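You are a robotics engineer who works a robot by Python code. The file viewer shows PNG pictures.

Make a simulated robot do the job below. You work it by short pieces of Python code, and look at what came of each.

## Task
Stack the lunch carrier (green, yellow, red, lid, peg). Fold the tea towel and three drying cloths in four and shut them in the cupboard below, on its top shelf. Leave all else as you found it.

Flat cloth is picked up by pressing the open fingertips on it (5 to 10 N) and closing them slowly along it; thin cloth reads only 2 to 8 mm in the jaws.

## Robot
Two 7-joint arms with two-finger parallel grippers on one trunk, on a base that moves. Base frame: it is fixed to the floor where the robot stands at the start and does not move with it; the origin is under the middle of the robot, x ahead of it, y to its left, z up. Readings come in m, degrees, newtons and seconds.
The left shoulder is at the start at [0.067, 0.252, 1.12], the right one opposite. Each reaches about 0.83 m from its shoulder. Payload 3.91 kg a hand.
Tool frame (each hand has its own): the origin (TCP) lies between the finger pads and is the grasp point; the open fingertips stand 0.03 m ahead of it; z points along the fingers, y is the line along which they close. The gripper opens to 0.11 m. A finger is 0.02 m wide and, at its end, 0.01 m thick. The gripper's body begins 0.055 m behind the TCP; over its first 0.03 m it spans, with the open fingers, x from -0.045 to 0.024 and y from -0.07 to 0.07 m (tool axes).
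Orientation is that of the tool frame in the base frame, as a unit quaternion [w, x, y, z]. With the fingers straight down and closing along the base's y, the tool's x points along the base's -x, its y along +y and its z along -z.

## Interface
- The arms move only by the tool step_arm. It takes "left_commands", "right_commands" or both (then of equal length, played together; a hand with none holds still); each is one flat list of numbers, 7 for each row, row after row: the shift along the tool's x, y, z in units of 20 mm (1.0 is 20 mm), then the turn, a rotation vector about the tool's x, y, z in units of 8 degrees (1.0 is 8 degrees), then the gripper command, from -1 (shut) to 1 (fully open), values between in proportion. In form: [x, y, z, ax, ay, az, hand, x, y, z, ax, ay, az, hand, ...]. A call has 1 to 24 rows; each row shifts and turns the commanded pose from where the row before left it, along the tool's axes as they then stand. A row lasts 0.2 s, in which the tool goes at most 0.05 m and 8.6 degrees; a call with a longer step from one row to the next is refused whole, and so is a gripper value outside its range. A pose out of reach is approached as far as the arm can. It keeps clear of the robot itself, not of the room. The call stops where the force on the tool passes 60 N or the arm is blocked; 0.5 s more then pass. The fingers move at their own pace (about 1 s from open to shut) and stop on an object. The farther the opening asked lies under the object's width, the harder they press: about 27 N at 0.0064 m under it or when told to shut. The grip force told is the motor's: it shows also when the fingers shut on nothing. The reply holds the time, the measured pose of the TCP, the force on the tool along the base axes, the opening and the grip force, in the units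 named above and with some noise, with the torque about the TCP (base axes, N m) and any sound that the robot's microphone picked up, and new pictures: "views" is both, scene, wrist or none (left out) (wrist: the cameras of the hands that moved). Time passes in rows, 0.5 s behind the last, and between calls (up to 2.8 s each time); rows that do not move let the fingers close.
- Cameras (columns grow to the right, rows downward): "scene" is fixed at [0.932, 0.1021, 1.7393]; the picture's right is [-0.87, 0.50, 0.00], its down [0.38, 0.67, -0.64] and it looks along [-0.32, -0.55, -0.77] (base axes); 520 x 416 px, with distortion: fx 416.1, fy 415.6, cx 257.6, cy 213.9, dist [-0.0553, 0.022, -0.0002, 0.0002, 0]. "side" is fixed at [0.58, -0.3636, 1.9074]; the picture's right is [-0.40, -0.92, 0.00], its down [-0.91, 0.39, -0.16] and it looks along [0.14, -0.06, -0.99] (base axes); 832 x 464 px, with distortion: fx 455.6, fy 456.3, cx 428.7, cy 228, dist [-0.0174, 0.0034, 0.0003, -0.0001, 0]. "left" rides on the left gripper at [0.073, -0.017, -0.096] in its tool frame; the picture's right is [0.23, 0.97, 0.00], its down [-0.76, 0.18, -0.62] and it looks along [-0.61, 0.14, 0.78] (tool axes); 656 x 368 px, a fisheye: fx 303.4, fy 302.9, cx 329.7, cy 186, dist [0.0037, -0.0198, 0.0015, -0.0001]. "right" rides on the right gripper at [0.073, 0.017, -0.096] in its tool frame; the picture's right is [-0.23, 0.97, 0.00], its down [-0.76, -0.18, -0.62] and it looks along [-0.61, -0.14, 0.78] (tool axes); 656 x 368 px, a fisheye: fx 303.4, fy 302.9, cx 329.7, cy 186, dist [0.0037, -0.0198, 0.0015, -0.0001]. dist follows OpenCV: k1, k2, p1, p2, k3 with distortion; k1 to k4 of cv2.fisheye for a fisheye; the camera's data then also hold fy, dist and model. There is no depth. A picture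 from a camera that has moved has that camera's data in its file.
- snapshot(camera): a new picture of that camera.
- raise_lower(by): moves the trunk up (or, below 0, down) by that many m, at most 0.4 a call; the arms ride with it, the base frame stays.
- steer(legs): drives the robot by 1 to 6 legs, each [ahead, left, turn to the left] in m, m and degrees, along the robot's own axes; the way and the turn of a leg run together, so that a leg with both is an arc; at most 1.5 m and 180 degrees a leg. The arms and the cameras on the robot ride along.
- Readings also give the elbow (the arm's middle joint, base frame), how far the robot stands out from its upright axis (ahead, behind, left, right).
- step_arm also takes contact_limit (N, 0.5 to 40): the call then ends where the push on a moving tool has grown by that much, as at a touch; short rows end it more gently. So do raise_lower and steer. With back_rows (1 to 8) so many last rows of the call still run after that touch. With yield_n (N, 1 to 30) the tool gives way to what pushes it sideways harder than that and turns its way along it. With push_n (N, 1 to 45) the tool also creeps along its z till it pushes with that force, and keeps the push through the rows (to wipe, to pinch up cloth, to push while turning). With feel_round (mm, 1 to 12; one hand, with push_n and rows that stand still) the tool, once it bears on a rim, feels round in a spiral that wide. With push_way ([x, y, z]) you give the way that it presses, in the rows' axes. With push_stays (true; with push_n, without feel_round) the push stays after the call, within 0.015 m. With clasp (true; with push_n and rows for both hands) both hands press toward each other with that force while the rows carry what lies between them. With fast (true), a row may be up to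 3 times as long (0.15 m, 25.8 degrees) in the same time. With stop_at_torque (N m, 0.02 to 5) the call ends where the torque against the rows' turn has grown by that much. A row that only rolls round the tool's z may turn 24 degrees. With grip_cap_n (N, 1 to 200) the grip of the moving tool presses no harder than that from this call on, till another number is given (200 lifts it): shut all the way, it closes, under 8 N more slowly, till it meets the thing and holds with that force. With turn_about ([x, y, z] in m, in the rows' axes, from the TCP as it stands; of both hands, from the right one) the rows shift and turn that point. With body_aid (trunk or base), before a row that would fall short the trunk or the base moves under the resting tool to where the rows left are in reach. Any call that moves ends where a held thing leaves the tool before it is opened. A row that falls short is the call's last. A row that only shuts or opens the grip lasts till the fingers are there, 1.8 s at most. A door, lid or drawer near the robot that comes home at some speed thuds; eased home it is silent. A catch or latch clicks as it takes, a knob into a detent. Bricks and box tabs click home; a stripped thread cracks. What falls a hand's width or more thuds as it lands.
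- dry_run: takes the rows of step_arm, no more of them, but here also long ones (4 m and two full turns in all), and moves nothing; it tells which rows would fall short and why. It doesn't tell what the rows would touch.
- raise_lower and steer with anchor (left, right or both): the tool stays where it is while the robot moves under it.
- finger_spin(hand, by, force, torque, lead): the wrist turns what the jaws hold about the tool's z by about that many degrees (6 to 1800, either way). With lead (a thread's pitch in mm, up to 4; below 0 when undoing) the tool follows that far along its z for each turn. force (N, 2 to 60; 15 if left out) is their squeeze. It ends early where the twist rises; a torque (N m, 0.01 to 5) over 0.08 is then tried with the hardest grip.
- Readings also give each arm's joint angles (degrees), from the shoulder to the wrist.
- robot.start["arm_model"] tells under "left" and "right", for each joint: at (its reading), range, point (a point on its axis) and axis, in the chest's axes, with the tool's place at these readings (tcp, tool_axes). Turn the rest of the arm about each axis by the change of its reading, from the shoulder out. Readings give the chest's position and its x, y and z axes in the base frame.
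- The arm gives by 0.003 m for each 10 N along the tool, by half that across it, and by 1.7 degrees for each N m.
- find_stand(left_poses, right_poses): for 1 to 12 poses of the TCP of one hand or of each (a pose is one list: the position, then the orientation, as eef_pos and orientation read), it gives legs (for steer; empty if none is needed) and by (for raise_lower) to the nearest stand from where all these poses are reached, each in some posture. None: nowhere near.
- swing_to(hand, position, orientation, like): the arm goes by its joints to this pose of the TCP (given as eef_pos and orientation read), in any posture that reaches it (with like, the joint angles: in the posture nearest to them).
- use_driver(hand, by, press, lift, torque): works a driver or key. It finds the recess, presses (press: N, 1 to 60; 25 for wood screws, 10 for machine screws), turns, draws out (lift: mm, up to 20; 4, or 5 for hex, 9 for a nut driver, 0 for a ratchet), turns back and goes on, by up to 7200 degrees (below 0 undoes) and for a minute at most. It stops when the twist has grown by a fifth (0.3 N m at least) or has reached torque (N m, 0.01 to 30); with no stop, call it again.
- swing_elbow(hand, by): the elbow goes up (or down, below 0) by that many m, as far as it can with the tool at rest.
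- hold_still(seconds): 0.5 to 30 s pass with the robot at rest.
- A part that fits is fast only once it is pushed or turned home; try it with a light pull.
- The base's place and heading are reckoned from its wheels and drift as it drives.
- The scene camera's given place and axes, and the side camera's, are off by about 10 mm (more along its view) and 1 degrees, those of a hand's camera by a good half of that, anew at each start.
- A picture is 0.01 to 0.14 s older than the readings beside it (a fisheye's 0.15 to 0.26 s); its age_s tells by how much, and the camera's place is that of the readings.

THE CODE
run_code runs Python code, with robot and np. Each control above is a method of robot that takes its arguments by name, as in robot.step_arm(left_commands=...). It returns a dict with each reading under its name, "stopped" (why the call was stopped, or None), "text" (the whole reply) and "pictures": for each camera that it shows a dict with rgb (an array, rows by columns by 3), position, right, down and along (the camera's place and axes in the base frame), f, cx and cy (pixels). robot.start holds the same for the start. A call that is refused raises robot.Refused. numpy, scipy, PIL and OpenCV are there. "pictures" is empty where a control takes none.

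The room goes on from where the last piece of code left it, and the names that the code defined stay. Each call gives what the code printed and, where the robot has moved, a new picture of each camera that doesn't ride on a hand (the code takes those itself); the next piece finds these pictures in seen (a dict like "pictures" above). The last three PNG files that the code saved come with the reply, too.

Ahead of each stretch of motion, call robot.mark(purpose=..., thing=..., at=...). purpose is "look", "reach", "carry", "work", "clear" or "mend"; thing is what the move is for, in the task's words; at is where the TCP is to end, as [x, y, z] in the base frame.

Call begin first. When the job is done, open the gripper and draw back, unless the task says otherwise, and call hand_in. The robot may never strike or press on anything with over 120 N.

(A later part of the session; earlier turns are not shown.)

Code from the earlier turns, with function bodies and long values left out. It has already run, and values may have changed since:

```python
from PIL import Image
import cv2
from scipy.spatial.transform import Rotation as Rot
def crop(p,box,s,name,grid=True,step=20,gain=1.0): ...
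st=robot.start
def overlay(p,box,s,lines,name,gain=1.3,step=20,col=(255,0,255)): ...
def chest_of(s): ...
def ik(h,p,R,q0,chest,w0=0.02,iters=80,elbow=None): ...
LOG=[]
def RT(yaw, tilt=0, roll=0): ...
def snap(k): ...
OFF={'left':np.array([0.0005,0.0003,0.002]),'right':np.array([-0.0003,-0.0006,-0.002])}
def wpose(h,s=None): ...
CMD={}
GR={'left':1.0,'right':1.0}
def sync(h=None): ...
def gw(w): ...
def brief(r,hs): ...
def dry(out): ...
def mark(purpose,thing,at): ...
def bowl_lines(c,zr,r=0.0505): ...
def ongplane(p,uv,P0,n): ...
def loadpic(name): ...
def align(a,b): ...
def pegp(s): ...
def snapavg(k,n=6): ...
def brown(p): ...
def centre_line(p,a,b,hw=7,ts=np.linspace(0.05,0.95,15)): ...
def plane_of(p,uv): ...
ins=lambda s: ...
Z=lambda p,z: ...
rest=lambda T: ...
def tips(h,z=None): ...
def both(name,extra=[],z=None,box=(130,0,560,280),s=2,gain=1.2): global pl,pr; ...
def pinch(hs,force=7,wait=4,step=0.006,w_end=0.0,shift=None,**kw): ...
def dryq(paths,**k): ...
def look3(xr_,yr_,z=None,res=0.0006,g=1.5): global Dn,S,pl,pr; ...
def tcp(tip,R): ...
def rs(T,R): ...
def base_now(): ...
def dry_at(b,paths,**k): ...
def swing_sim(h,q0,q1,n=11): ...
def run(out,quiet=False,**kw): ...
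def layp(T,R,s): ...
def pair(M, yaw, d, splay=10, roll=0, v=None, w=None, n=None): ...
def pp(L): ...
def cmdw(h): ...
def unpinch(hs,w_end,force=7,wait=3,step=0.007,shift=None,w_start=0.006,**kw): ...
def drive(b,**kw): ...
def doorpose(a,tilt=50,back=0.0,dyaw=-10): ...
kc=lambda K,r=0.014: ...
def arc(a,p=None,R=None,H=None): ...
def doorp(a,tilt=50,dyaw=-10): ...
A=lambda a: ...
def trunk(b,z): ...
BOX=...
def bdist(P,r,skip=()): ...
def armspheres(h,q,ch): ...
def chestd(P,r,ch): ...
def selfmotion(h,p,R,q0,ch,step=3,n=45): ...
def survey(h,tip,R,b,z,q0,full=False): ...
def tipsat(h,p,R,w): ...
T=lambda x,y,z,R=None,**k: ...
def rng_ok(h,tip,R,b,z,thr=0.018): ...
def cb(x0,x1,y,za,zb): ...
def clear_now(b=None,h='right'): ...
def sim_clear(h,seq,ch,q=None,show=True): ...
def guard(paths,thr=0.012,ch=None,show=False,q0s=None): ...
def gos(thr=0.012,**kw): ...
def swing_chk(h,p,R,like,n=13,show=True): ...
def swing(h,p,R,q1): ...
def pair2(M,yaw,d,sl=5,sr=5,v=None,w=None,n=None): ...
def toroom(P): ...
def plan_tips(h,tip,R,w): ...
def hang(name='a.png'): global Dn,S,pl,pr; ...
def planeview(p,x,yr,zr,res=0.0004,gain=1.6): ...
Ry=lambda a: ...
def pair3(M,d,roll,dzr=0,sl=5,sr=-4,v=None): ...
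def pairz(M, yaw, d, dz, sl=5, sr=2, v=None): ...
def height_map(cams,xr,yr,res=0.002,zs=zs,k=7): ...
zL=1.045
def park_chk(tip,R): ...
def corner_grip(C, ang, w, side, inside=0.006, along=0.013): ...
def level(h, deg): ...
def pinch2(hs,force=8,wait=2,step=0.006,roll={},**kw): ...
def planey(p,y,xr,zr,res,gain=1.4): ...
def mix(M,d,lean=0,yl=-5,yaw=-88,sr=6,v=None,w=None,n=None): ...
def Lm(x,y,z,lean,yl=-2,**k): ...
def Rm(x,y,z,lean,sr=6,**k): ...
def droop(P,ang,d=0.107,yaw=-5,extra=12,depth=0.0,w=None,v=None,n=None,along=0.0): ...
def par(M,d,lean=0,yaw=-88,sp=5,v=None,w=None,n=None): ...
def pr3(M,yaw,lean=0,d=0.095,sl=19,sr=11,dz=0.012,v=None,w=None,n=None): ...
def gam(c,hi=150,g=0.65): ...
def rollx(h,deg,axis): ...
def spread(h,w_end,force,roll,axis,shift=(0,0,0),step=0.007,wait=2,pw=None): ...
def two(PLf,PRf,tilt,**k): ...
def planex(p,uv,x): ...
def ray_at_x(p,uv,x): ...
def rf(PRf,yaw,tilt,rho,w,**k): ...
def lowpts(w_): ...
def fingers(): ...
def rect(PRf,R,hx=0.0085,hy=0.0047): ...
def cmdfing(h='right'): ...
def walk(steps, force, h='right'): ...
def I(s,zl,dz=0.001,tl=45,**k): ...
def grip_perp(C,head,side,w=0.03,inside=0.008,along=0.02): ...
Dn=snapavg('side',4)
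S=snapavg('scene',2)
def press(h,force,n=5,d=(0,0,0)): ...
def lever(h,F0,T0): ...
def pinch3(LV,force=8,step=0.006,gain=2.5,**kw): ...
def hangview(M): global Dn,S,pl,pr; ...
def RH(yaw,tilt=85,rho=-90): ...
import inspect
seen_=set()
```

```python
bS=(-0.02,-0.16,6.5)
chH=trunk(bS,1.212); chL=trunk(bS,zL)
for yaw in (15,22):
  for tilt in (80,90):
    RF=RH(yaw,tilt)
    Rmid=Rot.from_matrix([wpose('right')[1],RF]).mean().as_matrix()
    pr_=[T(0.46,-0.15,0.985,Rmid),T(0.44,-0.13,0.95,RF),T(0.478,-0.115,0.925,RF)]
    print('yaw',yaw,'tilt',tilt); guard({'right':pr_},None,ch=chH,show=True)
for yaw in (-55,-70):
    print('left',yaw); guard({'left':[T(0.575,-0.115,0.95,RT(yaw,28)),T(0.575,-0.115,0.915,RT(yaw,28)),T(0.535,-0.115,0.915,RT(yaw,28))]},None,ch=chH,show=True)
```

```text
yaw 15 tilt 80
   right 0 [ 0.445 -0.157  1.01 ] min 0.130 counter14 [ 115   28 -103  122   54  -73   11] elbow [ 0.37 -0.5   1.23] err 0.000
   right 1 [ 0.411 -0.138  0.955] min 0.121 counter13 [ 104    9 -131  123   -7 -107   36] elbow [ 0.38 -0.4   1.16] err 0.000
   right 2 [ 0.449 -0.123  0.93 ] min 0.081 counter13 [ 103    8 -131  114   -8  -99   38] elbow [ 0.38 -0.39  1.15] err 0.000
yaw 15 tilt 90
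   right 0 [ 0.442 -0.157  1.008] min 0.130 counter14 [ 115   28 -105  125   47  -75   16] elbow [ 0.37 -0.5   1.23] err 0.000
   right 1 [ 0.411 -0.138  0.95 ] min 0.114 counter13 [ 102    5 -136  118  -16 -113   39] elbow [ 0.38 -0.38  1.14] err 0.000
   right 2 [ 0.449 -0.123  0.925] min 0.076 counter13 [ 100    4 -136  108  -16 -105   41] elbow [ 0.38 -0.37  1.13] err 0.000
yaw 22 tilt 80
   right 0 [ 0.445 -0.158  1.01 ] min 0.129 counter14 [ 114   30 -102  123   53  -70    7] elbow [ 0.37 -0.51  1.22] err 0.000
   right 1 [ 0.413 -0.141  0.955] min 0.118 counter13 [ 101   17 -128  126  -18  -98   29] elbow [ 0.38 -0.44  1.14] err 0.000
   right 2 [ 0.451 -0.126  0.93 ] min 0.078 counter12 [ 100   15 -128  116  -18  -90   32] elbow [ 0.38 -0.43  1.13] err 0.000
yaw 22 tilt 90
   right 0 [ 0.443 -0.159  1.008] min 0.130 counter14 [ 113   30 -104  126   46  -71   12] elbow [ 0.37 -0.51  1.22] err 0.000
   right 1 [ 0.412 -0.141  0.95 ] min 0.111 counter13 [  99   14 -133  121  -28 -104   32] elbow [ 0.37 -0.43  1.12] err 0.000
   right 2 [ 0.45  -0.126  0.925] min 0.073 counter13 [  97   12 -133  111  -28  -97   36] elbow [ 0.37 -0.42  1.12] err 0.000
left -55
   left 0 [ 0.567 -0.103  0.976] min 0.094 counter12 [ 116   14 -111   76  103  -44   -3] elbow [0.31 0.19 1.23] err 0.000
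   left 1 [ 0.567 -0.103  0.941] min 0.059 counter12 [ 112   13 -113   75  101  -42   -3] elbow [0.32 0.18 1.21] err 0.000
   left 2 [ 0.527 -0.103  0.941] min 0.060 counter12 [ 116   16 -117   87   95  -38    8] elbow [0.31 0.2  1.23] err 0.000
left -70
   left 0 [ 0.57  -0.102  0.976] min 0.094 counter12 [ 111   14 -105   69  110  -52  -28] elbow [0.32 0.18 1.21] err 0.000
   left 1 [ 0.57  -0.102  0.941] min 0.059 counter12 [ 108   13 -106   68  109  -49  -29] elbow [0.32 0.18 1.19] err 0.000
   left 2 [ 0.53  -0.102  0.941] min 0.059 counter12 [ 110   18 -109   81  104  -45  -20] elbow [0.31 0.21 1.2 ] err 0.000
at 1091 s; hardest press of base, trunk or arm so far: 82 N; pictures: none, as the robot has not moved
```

```python
RF=RH(20,88); RLs=RT(-65,28)
mark('reach','yellow drying cloth',tcp((0.478,-0.115,0.925),RF))
r=drive(bS)
assert 'leant' not in r['text'] and not r['stopped']
Rr0=wpose('right')[1]; Rl0=wpose('left')[1]
Rmid=Rot.from_matrix([Rr0,RF]).mean().as_matrix(); RLm=Rot.from_matrix([Rl0,RLs]).mean().as_matrix()
PR=[T(0.455,-0.15,0.975,Rmid,w=0.036),T(0.458,-0.122,0.927,RF,w=0.042)]
PL=[T(0.535,-0.075,0.975,RLm),T(0.578,-0.112,0.945,RLs,w=0.03)]
print(guard({'right':PR,'left':PL},None,show=True))
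print(dryq({'right':PR,'left':PL}))
for w_ in PR: print(lowpts(w_))
```

```text
stopped None base [-0.0145 -0.1615  6.5303]
  > hardest press of base, trunk or arm so far: 82 N
  > stops so far: 2
   right 0 [ 0.438 -0.158  0.999] min 0.134 counter14 [ 112   33 -105  127   45  -71   11] elbow [ 0.36 -0.51  1.22] err 0.000
   right 1 [ 0.43  -0.132  0.928] min 0.095 counter13 [  95   16 -132  116  -28 -100   32] elbow [ 0.37 -0.42  1.11] err 0.000
   left 0 [ 0.535 -0.063  1.002] min 0.121 counter13 [ 113   17 -103   72  116  -64  -32] elbow [0.31 0.22 1.22] err 0.000
   left 1 [ 0.572 -0.099  0.971] min 0.089 counter12 [ 111   12 -107   69  108  -49  -20] elbow [0.32 0.19 1.21] err 0.000
(np.float64(0.08922726601288236), 'left1counter12')
every row is in reach
[[ 0.453 -0.123  1.091]
 [ 0.341 -0.137  1.008]
 [ 0.47  -0.189  1.08 ]
 [ 0.358 -0.203  0.996]]
[[ 0.365 -0.108  1.   ]
 [ 0.36  -0.11   0.86 ]
 [ 0.389 -0.173  1.   ]
 [ 0.384 -0.174  0.86 ]]
at 1093 s; hardest press of base, trunk or arm so far: 82 N; pictures: scene, side
```

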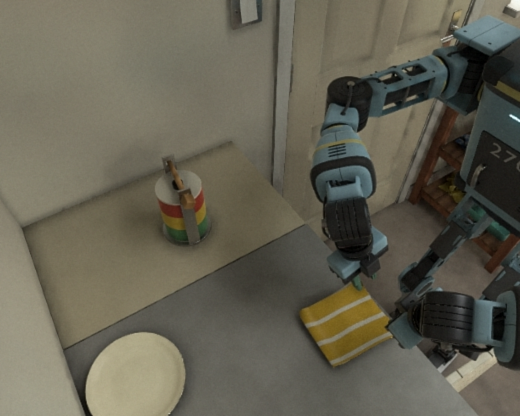

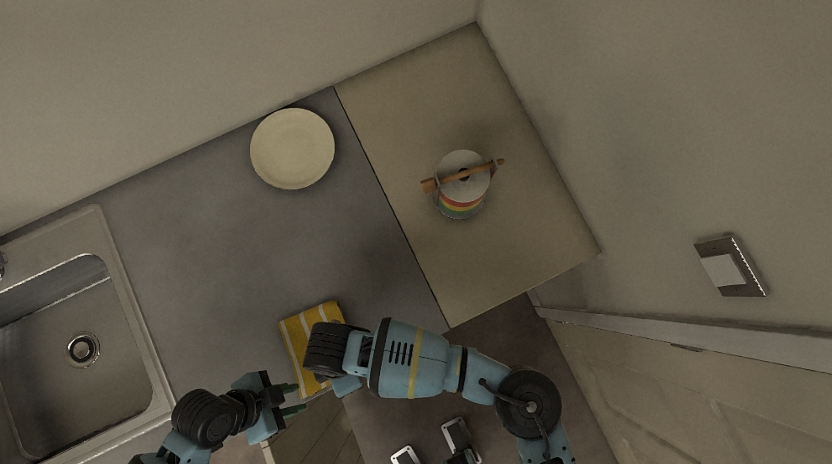

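```python
pr0=snap('right'); pl0=snap('left')
r=gos(right=PR,left=PL,v=0.18)
pr=snap('right'); pl=snap('left')
Image.fromarray(np.vstack([crop(pr,(0,0,656,368),2,None,step=50,gain=1.3),crop(pl,(0,0,656,300),2,None,step=50,gain=1.2)])).save('a.png')
```

```text
clearance 0.089 left1counter12
left pos [ 0.5717 -0.0985  0.9712] z [ 0.2  -0.43 -0.88] y [ 0.91  0.42 -0.  ] w 0.0309 gf 0.1 F [0.3, -1.2, 0.1] T [0.15, 0.04, 0.06] q [ 111   15 -107   72  107  -48  -20] elbow [0.3131, 0.208, 1.212]
right pos [ 0.4301 -0.1326  0.9283] z [ 0.94  0.34 -0.04] y [-0.03 -0.01 -1.  ] w 0.0405 gf 0.0 F [-2.1, -1.1, -3.5] T [0.18, -0.45, 0.07] q [  87   18 -123  115  -33  -96   24] elbow [0.357, -0.4321, 1.075]
  > left joints allow a turn about the tool's z of: [150.0, -220.0]
  > right joints allow a turn about the tool's z of: [210.0, -220.0]
  > hardest press of base, trunk or arm so far: 82 N
  > stops so far: 2
at 1097 s; hardest press of base, trunk or arm so far: 82 N; pictures: scene, side, a.png
```

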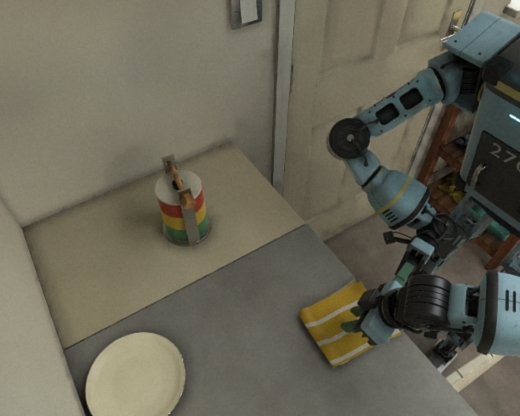

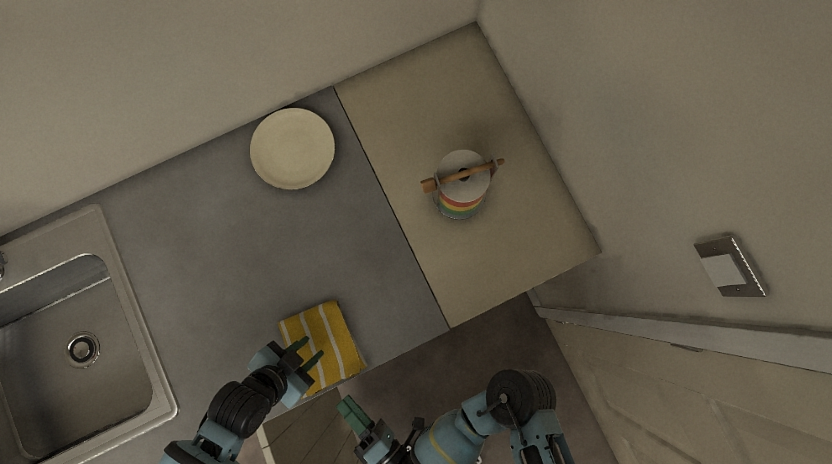

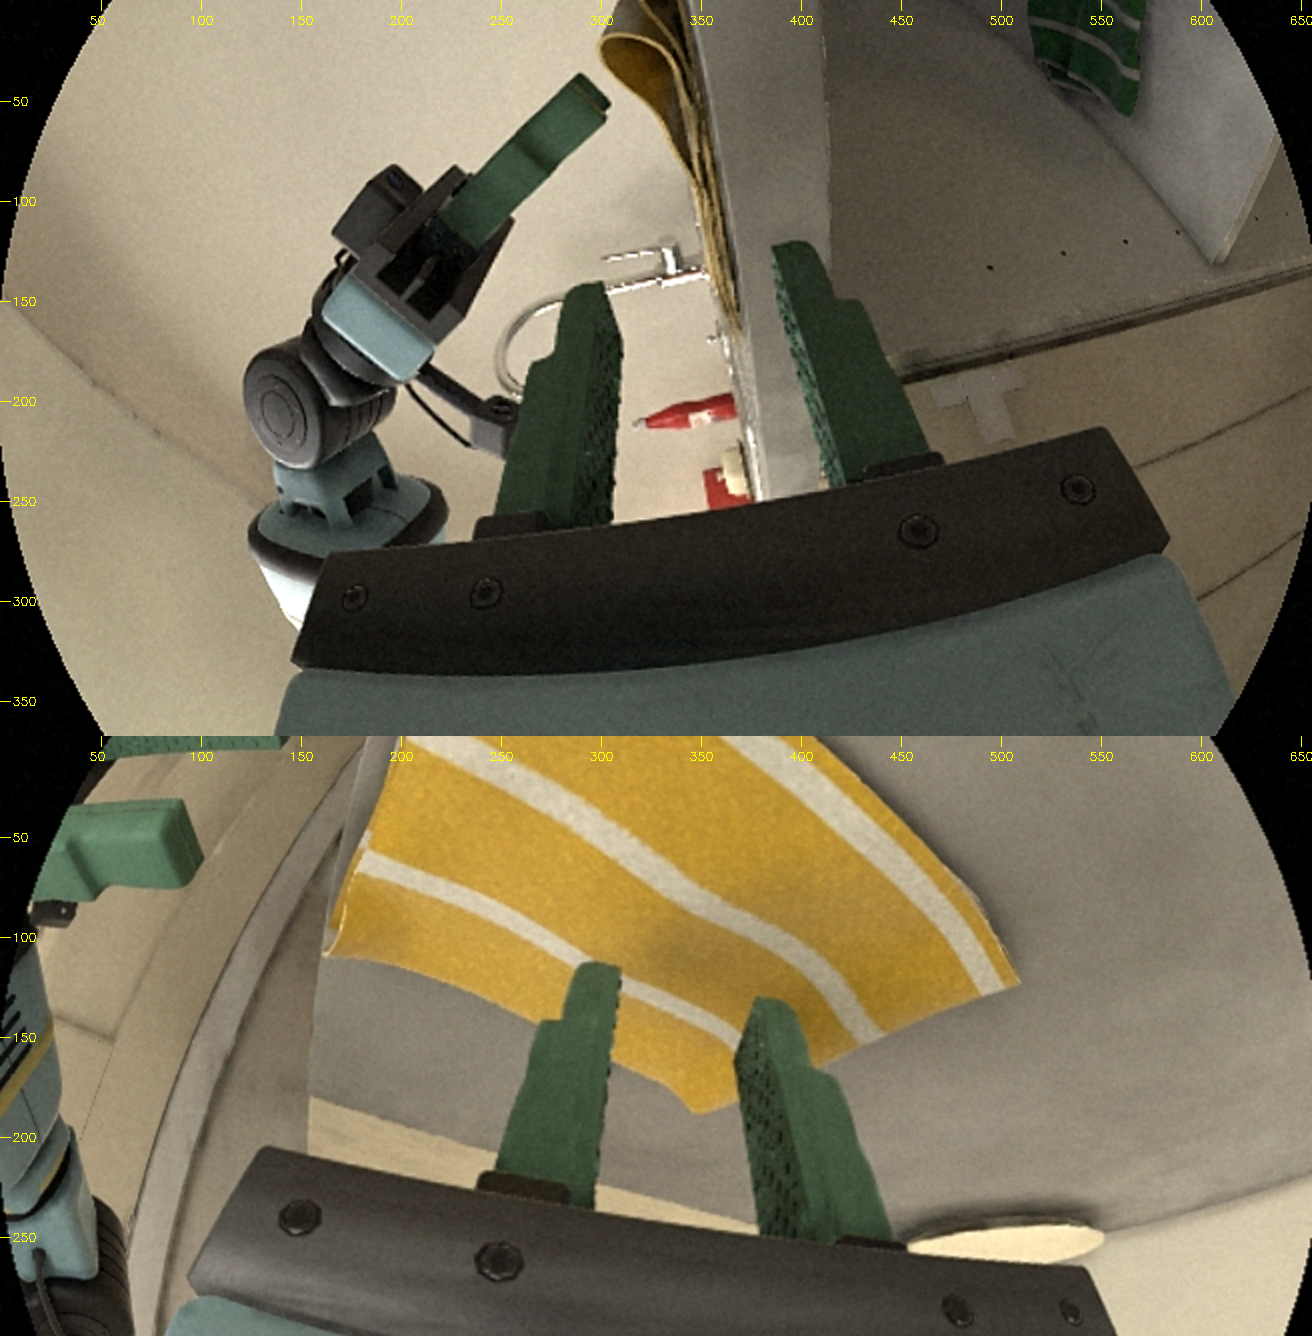

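```python
pr=snapavg('right',4); pl=snapavg('left',3)
p,R=wpose('right'); w=st['right_gripper_width']
def padc(p,R,w,s): return [p+R@np.array([a,s*w/2,b]) for a,b in((0.01,-0.03),(0.01,0.03),(-0.01,0.03),(-0.01,-0.03))]
L_=[[(0.485,y,0.908) for y in np.linspace(-0.3,0.5,30)],[(0.485,y,0.872) for y in np.linspace(-0.3,0.5,30)],padc(p,R,w,1),padc(p,R,w,-1)]
a=overlay(pr,(270,0,470,260),4,L_,None,gain=1.5)
L2=[[(0.485,y,0.908) for y in np.linspace(-0.3,0.1,30)],padc(p,R,w,1),padc(p,R,w,-1)]
b=overlay(pl,(0,0,200,260),4,L2,None,gain=1.3)
Image.fromarray(np.hstack([a,b])).save('a.png')
print(pr['position'],pl['position'],padc(p,R,w,1))
```

```text
[ 0.3624 -0.238   0.9208] [ 0.5095 -0.0104  1.0241] [array([ 0.4047, -0.1525,  0.9091]), array([ 0.4611, -0.1321,  0.907 ]), array([ 0.4542, -0.1133,  0.907 ]), array([ 0.3979, -0.1337,  0.9091])]
at 1097 s; hardest press of base, trunk or arm so far: 82 N; pictures: a.png
```

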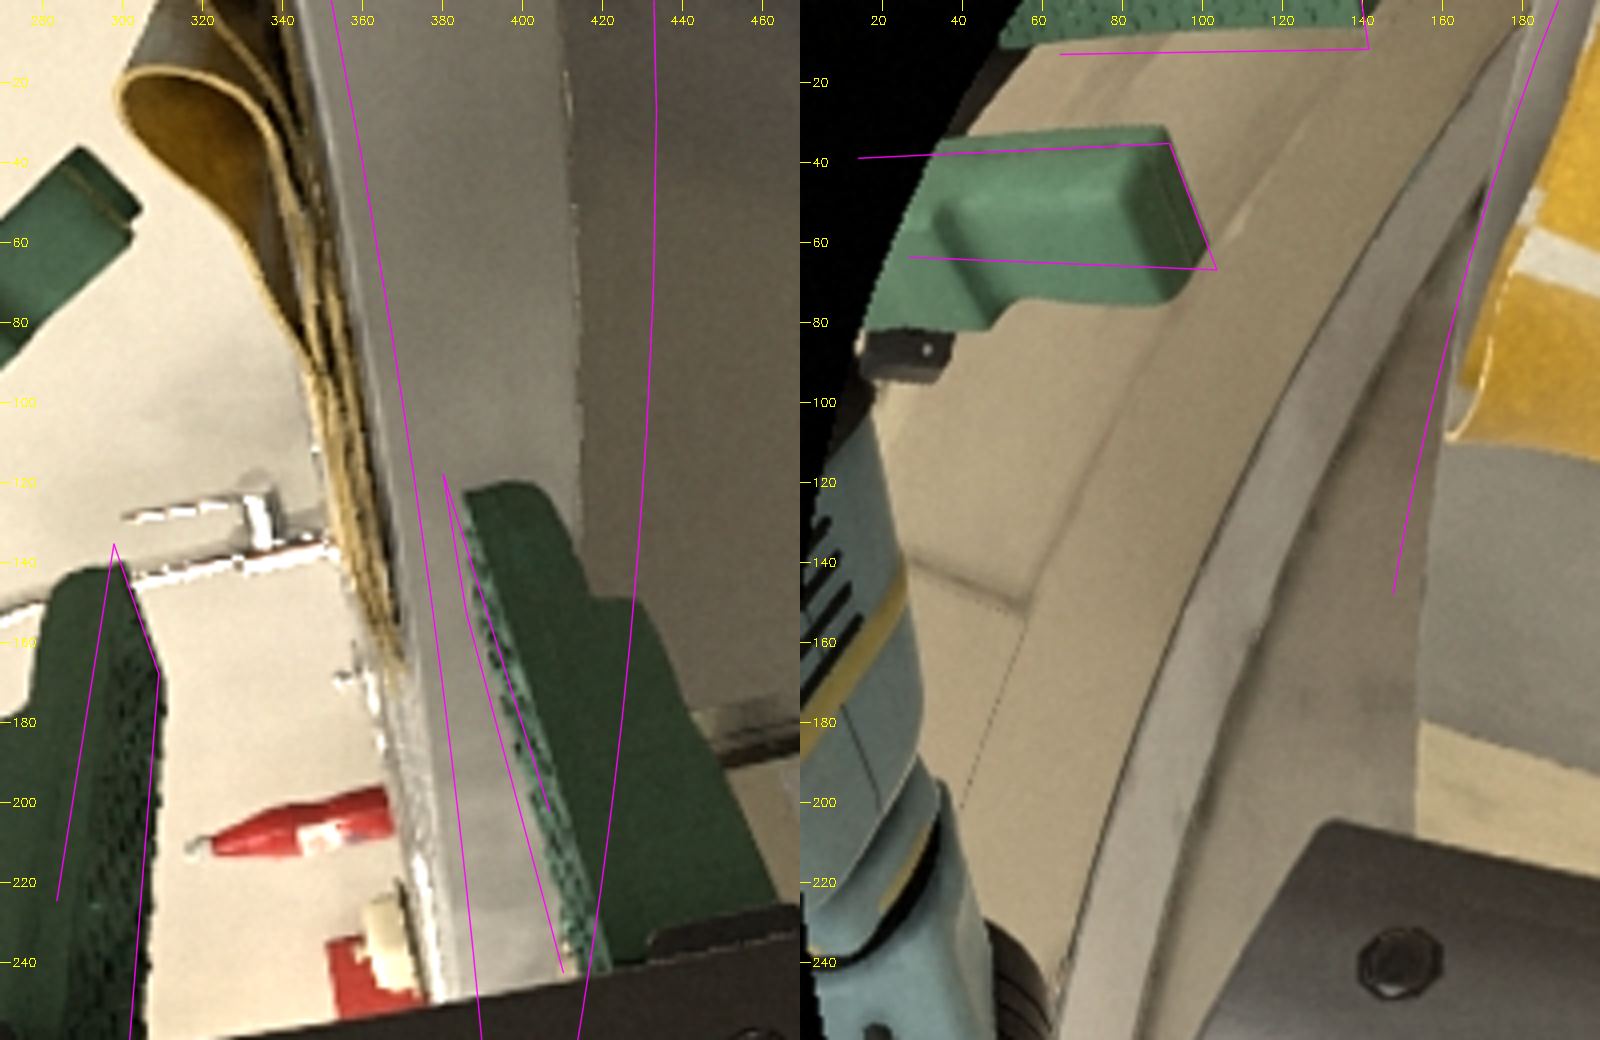

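```python
mark('reach','yellow drying cloth',tcp((0.479,-0.106,0.928),RF))
r=gos(right=[T(0.479,-0.106,0.928,RF,w=0.042)],left=[T(0.580,-0.112,0.924,RLs)],v=0.08)
mark('work','yellow drying cloth',tcp((0.552,-0.112,0.917),RLs))
F0=np.array(st['left_ft_force']); T0=np.array(st['left_torque'])
p,R=CMD['left']; g=GR['left']
L=[(p,R,g)]*5+[(p+np.array([-0.028*k/5,0,0]),R,g) for k in range(1,6)]
r=run({'left':L},push_n=3,push_way=list(map(float,R.T@[0,0,-1.])),push_stays=True)
lever('left',F0,T0)
pr=snap('right'); pl=snap('left')
Image.fromarray(np.vstack([crop(pr,(200,0,520,240),4,None,step=50,gain=1.4),crop(pl,(0,0,640,300),2,None,step=50,gain=1.2)])).save('a.png')
```

```text
clearance 0.068 left0counter12
left pos [ 0.5747 -0.0992  0.95  ] z [ 0.2  -0.43 -0.88] y [ 0.91  0.42 -0.  ] w 0.0309 gf 0.0 F [0.2, -1.4, 0.3] T [0.19, 0.03, 0.07] q [ 108   14 -107   70  106  -47  -22] elbow [0.3139, 0.2031, 1.1972]
right pos [ 0.4517 -0.117   0.9288] z [ 0.94  0.34 -0.04] y [-0.03 -0.01 -1.  ] w 0.0405 gf 0.1 F [-2.3, -1.1, -3.8] T [0.19, -0.48, 0.06] q [  88   16 -120  111  -31  -93   24] elbow [0.3589, -0.4228, 1.0768]
  > left joints allow a turn about the tool's z of: [150.0, -220.0]
  > right joints allow a turn about the tool's z of: [210.0, -220.0]
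  > hardest press of base, trunk or arm so far: 82 N
  > stops so far: 2
left pos [ 0.5463 -0.0991  0.9427] z [ 0.2  -0.43 -0.88] y [ 0.91  0.42 -0.  ] w 0.0305 gf 0.1 F [1.2, -1.2, 4.4] T [0.1, 0.0, 0.05] q [ 109   17 -109   79  102  -44  -15] elbow [0.308, 0.22, 1.202]
  > left joints allow a turn about the tool's z of: [150.0, -220.0]
  > hardest press of base, trunk or arm so far: 82 N
  > stops so far: 2
left dF [1.  0.2 4.1] dT [-0.09 -0.03 -0.02] lever along +y -0.0100 of 0.0203 tip z 0.9162
at 1101 s; hardest press of base, trunk or arm so far: 82 N; pictures: scene, side, a.png
```

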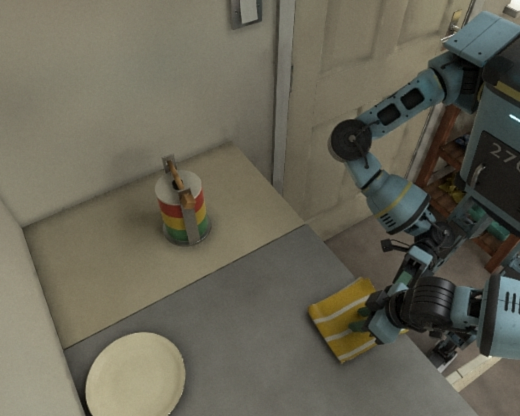

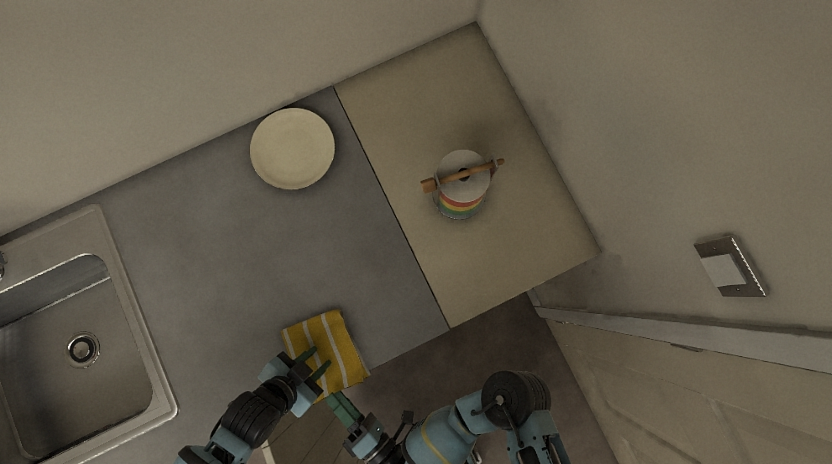

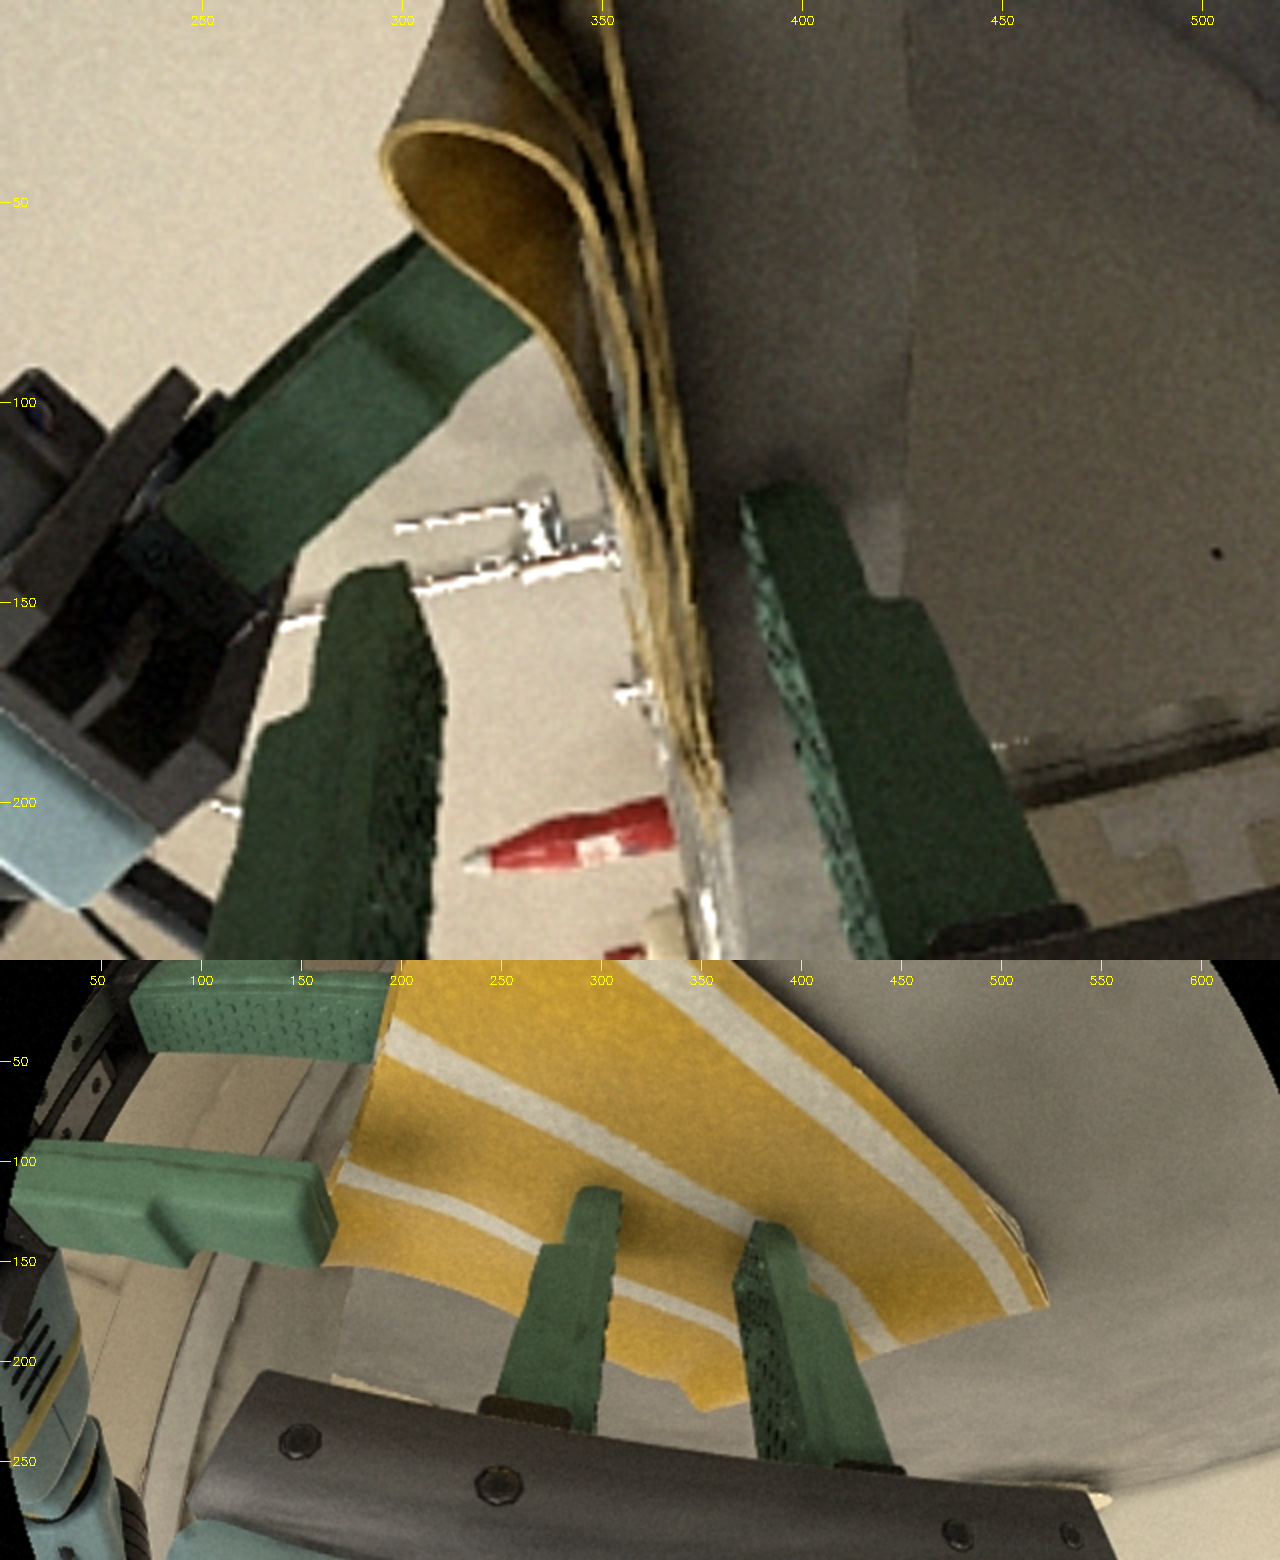

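```python
sync('left')
mark('work','yellow drying cloth',tcp((0.517,-0.112,0.917),RLs))
p,R=CMD['left']; g=GR['left']
L=[(p,R,g)]+[(p+np.array([-0.034*k/6,0,0]),R,g) for k in range(1,7)]
r=run({'left':L},push_n=3,push_way=list(map(float,R.T@[0,0,-1.])),push_stays=True)
pr=snap('right'); pl=snap('left')
Image.fromarray(np.vstack([crop(pr,(200,0,520,270),4,None,step=50,gain=1.4),crop(pl,(0,0,640,300),2,None,step=50,gain=1.2)])).save('a.png')
```

```text
left pos [ 0.5123 -0.0989  0.9433] z [ 0.2  -0.43 -0.88] y [ 0.91  0.42 -0.  ] w 0.0304 gf 0.1 F [1.4, -0.9, 3.6] T [0.14, 0.03, 0.05] q [ 111   20 -111   89   96  -42   -6] elbow [0.3019, 0.238, 1.2121]
  > left joints allow a turn about the tool's z of: [160.0, -210.0]
  > hardest press of base, trunk or arm so far: 82 N
  > stops so far: 2
at 1102 s; hardest press of base, trunk or arm so far: 82 N; pictures: scene, side, a.png
```

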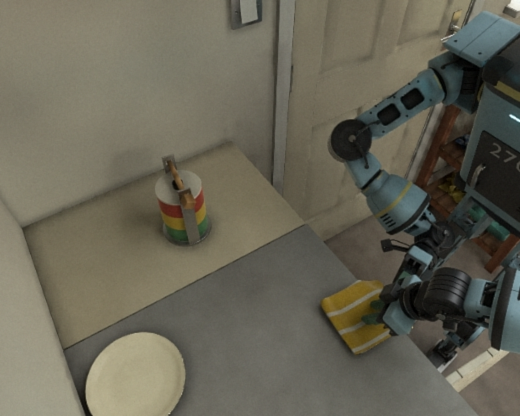

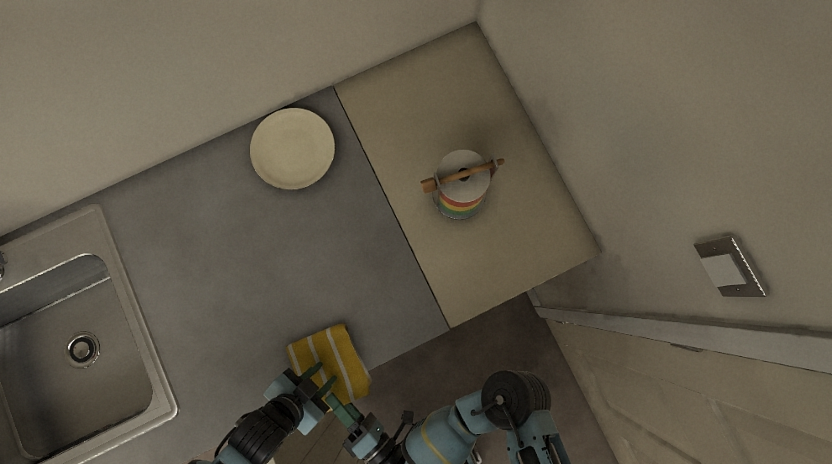

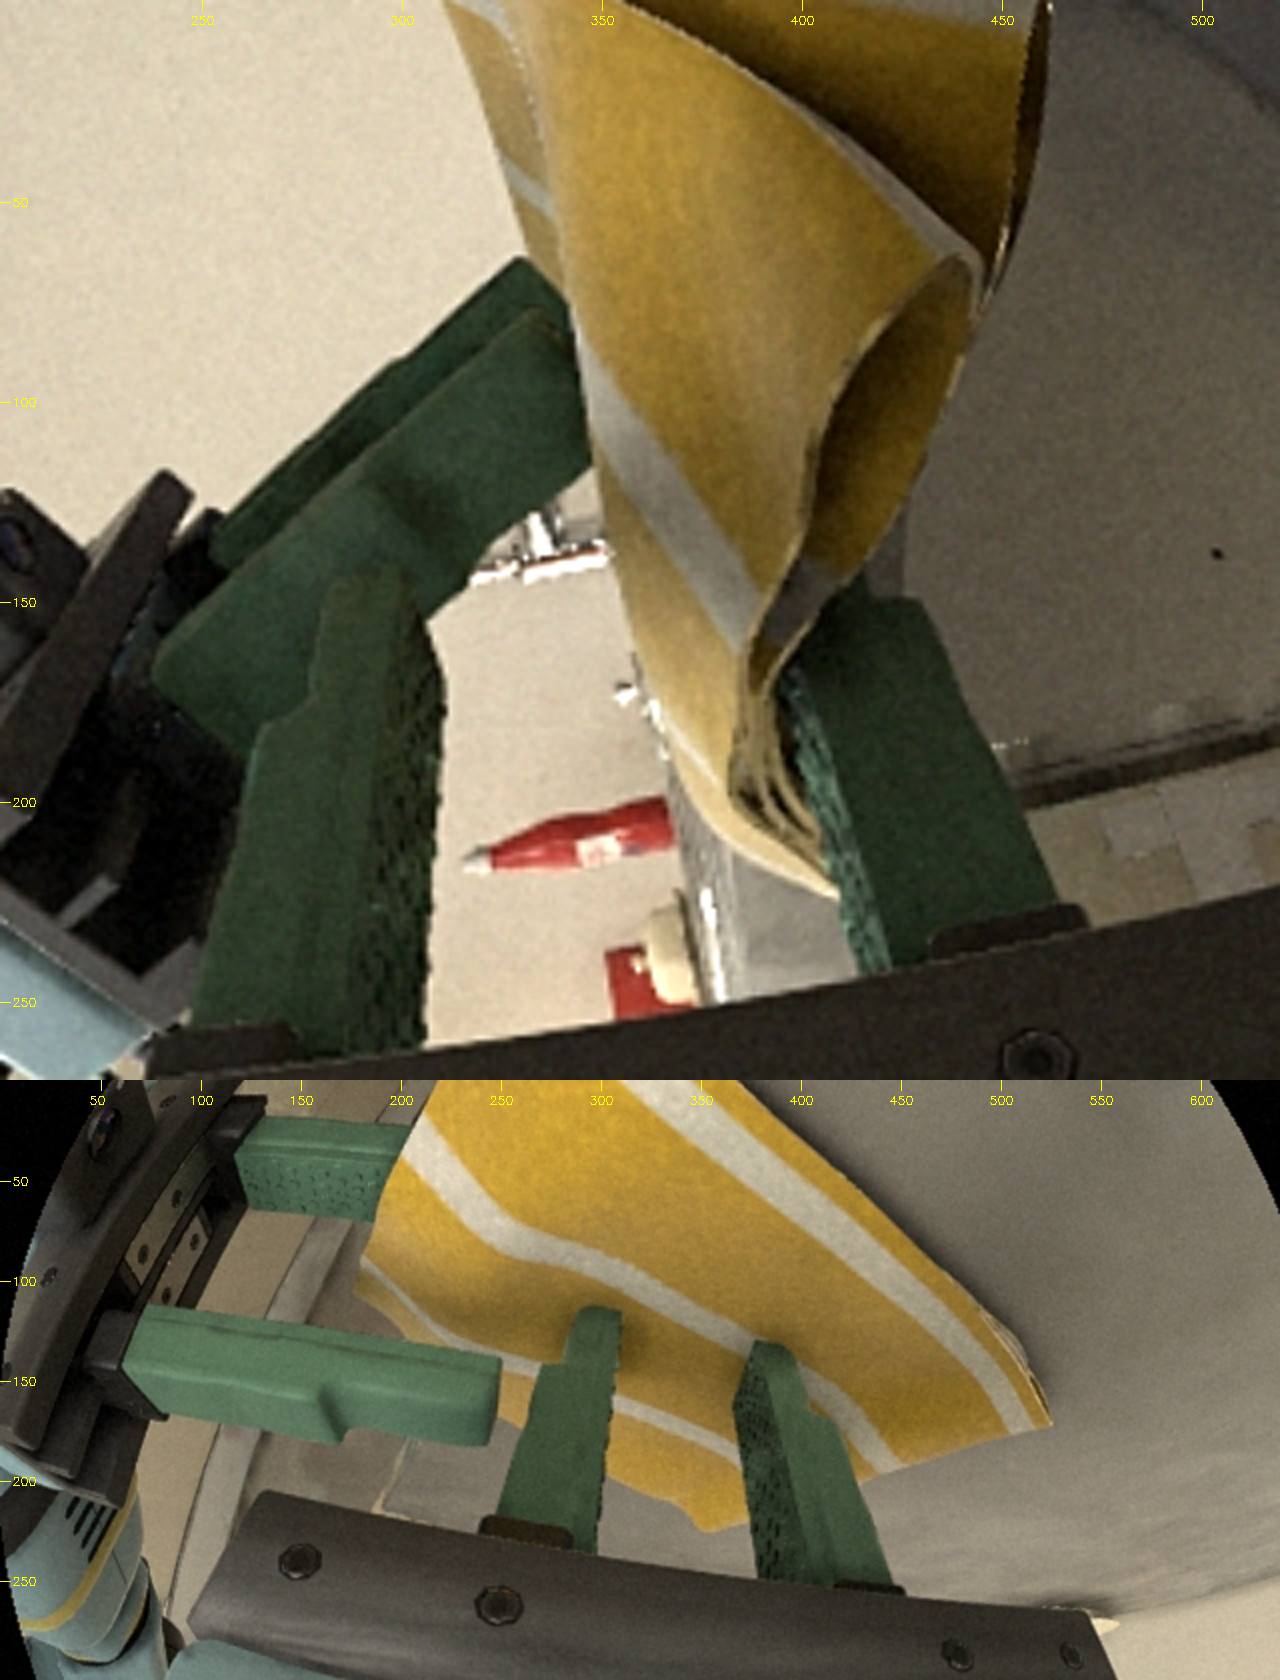

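```python
mark('reach','yellow drying cloth',tcp((0.479,-0.106,0.9125),RF))
p,R=CMD['right']; g0=GR['right']; w0=0.042
L=[(p,R,g0)]
for k in range(1,6):
    w=w0*(1-k/5); L.append((p+np.array([0,0,-0.0155*max(0,k-0.5)/4.5]),R,gw(w) if k<5 else -1.0))
L+= [L[-1]]*1
r=run({'right':L})
pr=snap('right'); pl=snap('left')
Image.fromarray(np.vstack([crop(pr,(200,0,520,270),4,None,step=50,gain=1.4),crop(pl,(0,0,640,300),2,None,step=50,gain=1.2)])).save('a.png')
sync('left')
PLk=[T(0.512,-0.095,0.98,RLs),T(0.47,0.02,1.11,RT(-70,28)),T(0.417,0.142,1.17,RT(-73,28))]
for tl in (60,68):
    RC=RH(20,tl)
    PRk=[T(0.472,-0.106,0.925,RF),T(0.43,-0.11,0.985,RH(20,75)),T(0.385,-0.11,0.975,RC)]
    guard({'left':PLk,'right':PRk},None,show=True); print(dryq({'left':PLk,'right':PRk}))
    q1,ep,er,_=ik('right',tcp((0.385,-0.11,0.975),RC),RC,np.array(st['right_joint angles']),chest_of(st),w0=0.0)
    guard({'right':[T(0.38,-0.10,0.90,RC),T(0.39,-0.09,0.84,RC)]},None,show=True,q0s={'right':q1})
    q1,ep,er,_=ik('right',tcp((0.39,-0.09,0.84),RC),RC,q1,chest_of(st),w0=0.0)
    chL=trunk(base_now(),zL)
    q2,ep,er,_=ik('right',tcp((0.39,-0.09,0.673),RC),RC,q1,chL,w0=0.0)
    print('low'); guard({'right':[T(0.55,-0.04,0.68,RC),T(0.70,-0.022,0.68,RC),T(0.66,-0.022,0.60,RC),T(0.595,-0.022,0.538,RH(20,72))]},None,ch=chL,show=True,q0s={'right':q2})
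```

```text
right pos [ 0.4507 -0.1164  0.9144] z [ 0.94  0.34 -0.03] y [-0.03 -0.01 -1.  ] w 0.0045 gf 17.2 F [-2.2, -1.3, -1.3] T [0.21, -0.52, 0.08] q [  86   16 -121  108  -32  -92   25] elbow [0.3551, -0.4208, 1.0679]
  > right joints allow a turn about the tool's z of: [210.0, -220.0]
  > hardest press of base, trunk or arm so far: 82 N
  > stops so far: 2
   left 0 [ 0.506 -0.082  1.006] min 0.097 counter12 [ 117   22 -108   91  101  -48   -6] elbow [0.3  0.24 1.25] err 0.000
   left 1 [0.465 0.033 1.136] min 0.155 counter12 [ 128   42 -100  101  115  -64  -21] elbow [0.22 0.34 1.29] err 0.000
   left 2 [0.413 0.155 1.196] min 0.257 door0 [135  60 -97 103 123 -79 -35] elbow [0.13 0.4  1.29] err 0.000
   right 0 [ 0.444 -0.116  0.926] min 0.079 counter13 [  87   19 -122  113  -33  -93   25] elbow [ 0.36 -0.44  1.08] err 0.000
   right 1 [ 0.403 -0.12   0.993] min 0.107 counter13 [  93   22 -112  131  -12  -99   13] elbow [ 0.37 -0.45  1.11] err 0.000
   right 2 [ 0.361 -0.119  0.99 ] min 0.166 counter13 [  92   20 -105  137    6 -103   10] elbow [ 0.37 -0.44  1.11] err 0.000
every row is in reach
   right 0 [ 0.356 -0.109  0.915] min 0.139 counter4 [  81   19 -109  128   -7  -98    9] elbow [ 0.34 -0.44  1.05] err 0.000
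   right 1 [ 0.366 -0.099  0.855] min 0.129 counter14 [  77   17 -113  118  -12  -91   13] elbow [ 0.33 -0.43  1.03] err 0.000
low
   right 0 [ 0.526 -0.049  0.695] min 0.045 counter4 [  95   11 -100   95   -3  -73    4] elbow [ 0.38 -0.4   0.87] err 0.000
   right 1 [ 0.676 -0.031  0.695] min -0.026 counter7 [100   1 -97  59   7 -46  -3] elbow [ 0.39 -0.35  0.89] err 0.000
   right 2 [ 0.636 -0.031  0.615] min 0.010 counter7 [ 91  -1 -99  54  -5 -44   6] elbow [ 0.36 -0.34  0.85] err 0.000
   right 3 [ 0.568 -0.032  0.547] min 0.035 shelf13 [  78   -5 -104   47  -37  -51   30] elbow [ 0.31 -0.32  0.79] err 0.000
   left 0 [ 0.506 -0.082  1.006] min 0.097 counter12 [ 117   22 -108   91  101  -48   -6] elbow [0.3  0.24 1.25] err 0.000
   left 1 [0.465 0.033 1.136] min 0.155 counter12 [ 128   42 -100  101  115  -64  -21] elbow [0.22 0.34 1.29] err 0.000
   left 2 [0.413 0.155 1.196] min 0.257 door0 [135  60 -97 103 123 -79 -35] elbow [0.13 0.4  1.29] err 0.000
   right 0 [ 0.444 -0.116  0.926] min 0.079 counter13 [  87   19 -122  113  -33  -93   25] elbow [ 0.36 -0.44  1.08] err 0.000
   right 1 [ 0.403 -0.12   0.993] min 0.107 counter13 [  93   22 -112  131  -12  -99   13] elbow [ 0.37 -0.45  1.11] err 0.000
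   right 2 [ 0.359 -0.12   0.986] min 0.162 counter4 [  91   19 -110  136   -6 -106   12] elbow [ 0.37 -0.43  1.1 ] err 0.000
every row is in reach
   right 0 [ 0.354 -0.11   0.911] min 0.139 counter4 [  82   17 -116  126  -16 -101   15] elbow [ 0.35 -0.43  1.05] err 0.000
   right 1 [ 0.364 -0.1    0.851] min 0.133 counter4 [  78   15 -120  115  -20  -95   20] elbow [ 0.33 -0.42  1.03] err 0.000
low
   right 0 [ 0.524 -0.05   0.691] min 0.042 counter4 [  96   10 -107   94  -12  -75   13] elbow [ 0.38 -0.4   0.87] err 0.000
   right 1 [ 0.674 -0.032  0.691] min -0.009 counter7 [ 100    1 -104   59   -6  -46   13] elbow [ 0.39 -0.34  0.89] err 0.000
   right 2 [ 0.634 -0.032  0.611] min 0.028 counter7 [  91   -3 -107   52  -17  -46   22] elbow [ 0.36 -0.33  0.85] err 0.000
   right 3 [ 0.568 -0.032  0.547] min 0.031 shelf13 [  81   -6 -111   47  -32  -53   34] elbow [ 0.32 -0.32  0.8 ] err 0.000
at 1104 s; hardest press of base, trunk or arm so far: 82 N; pictures: scene, side, a.png
```

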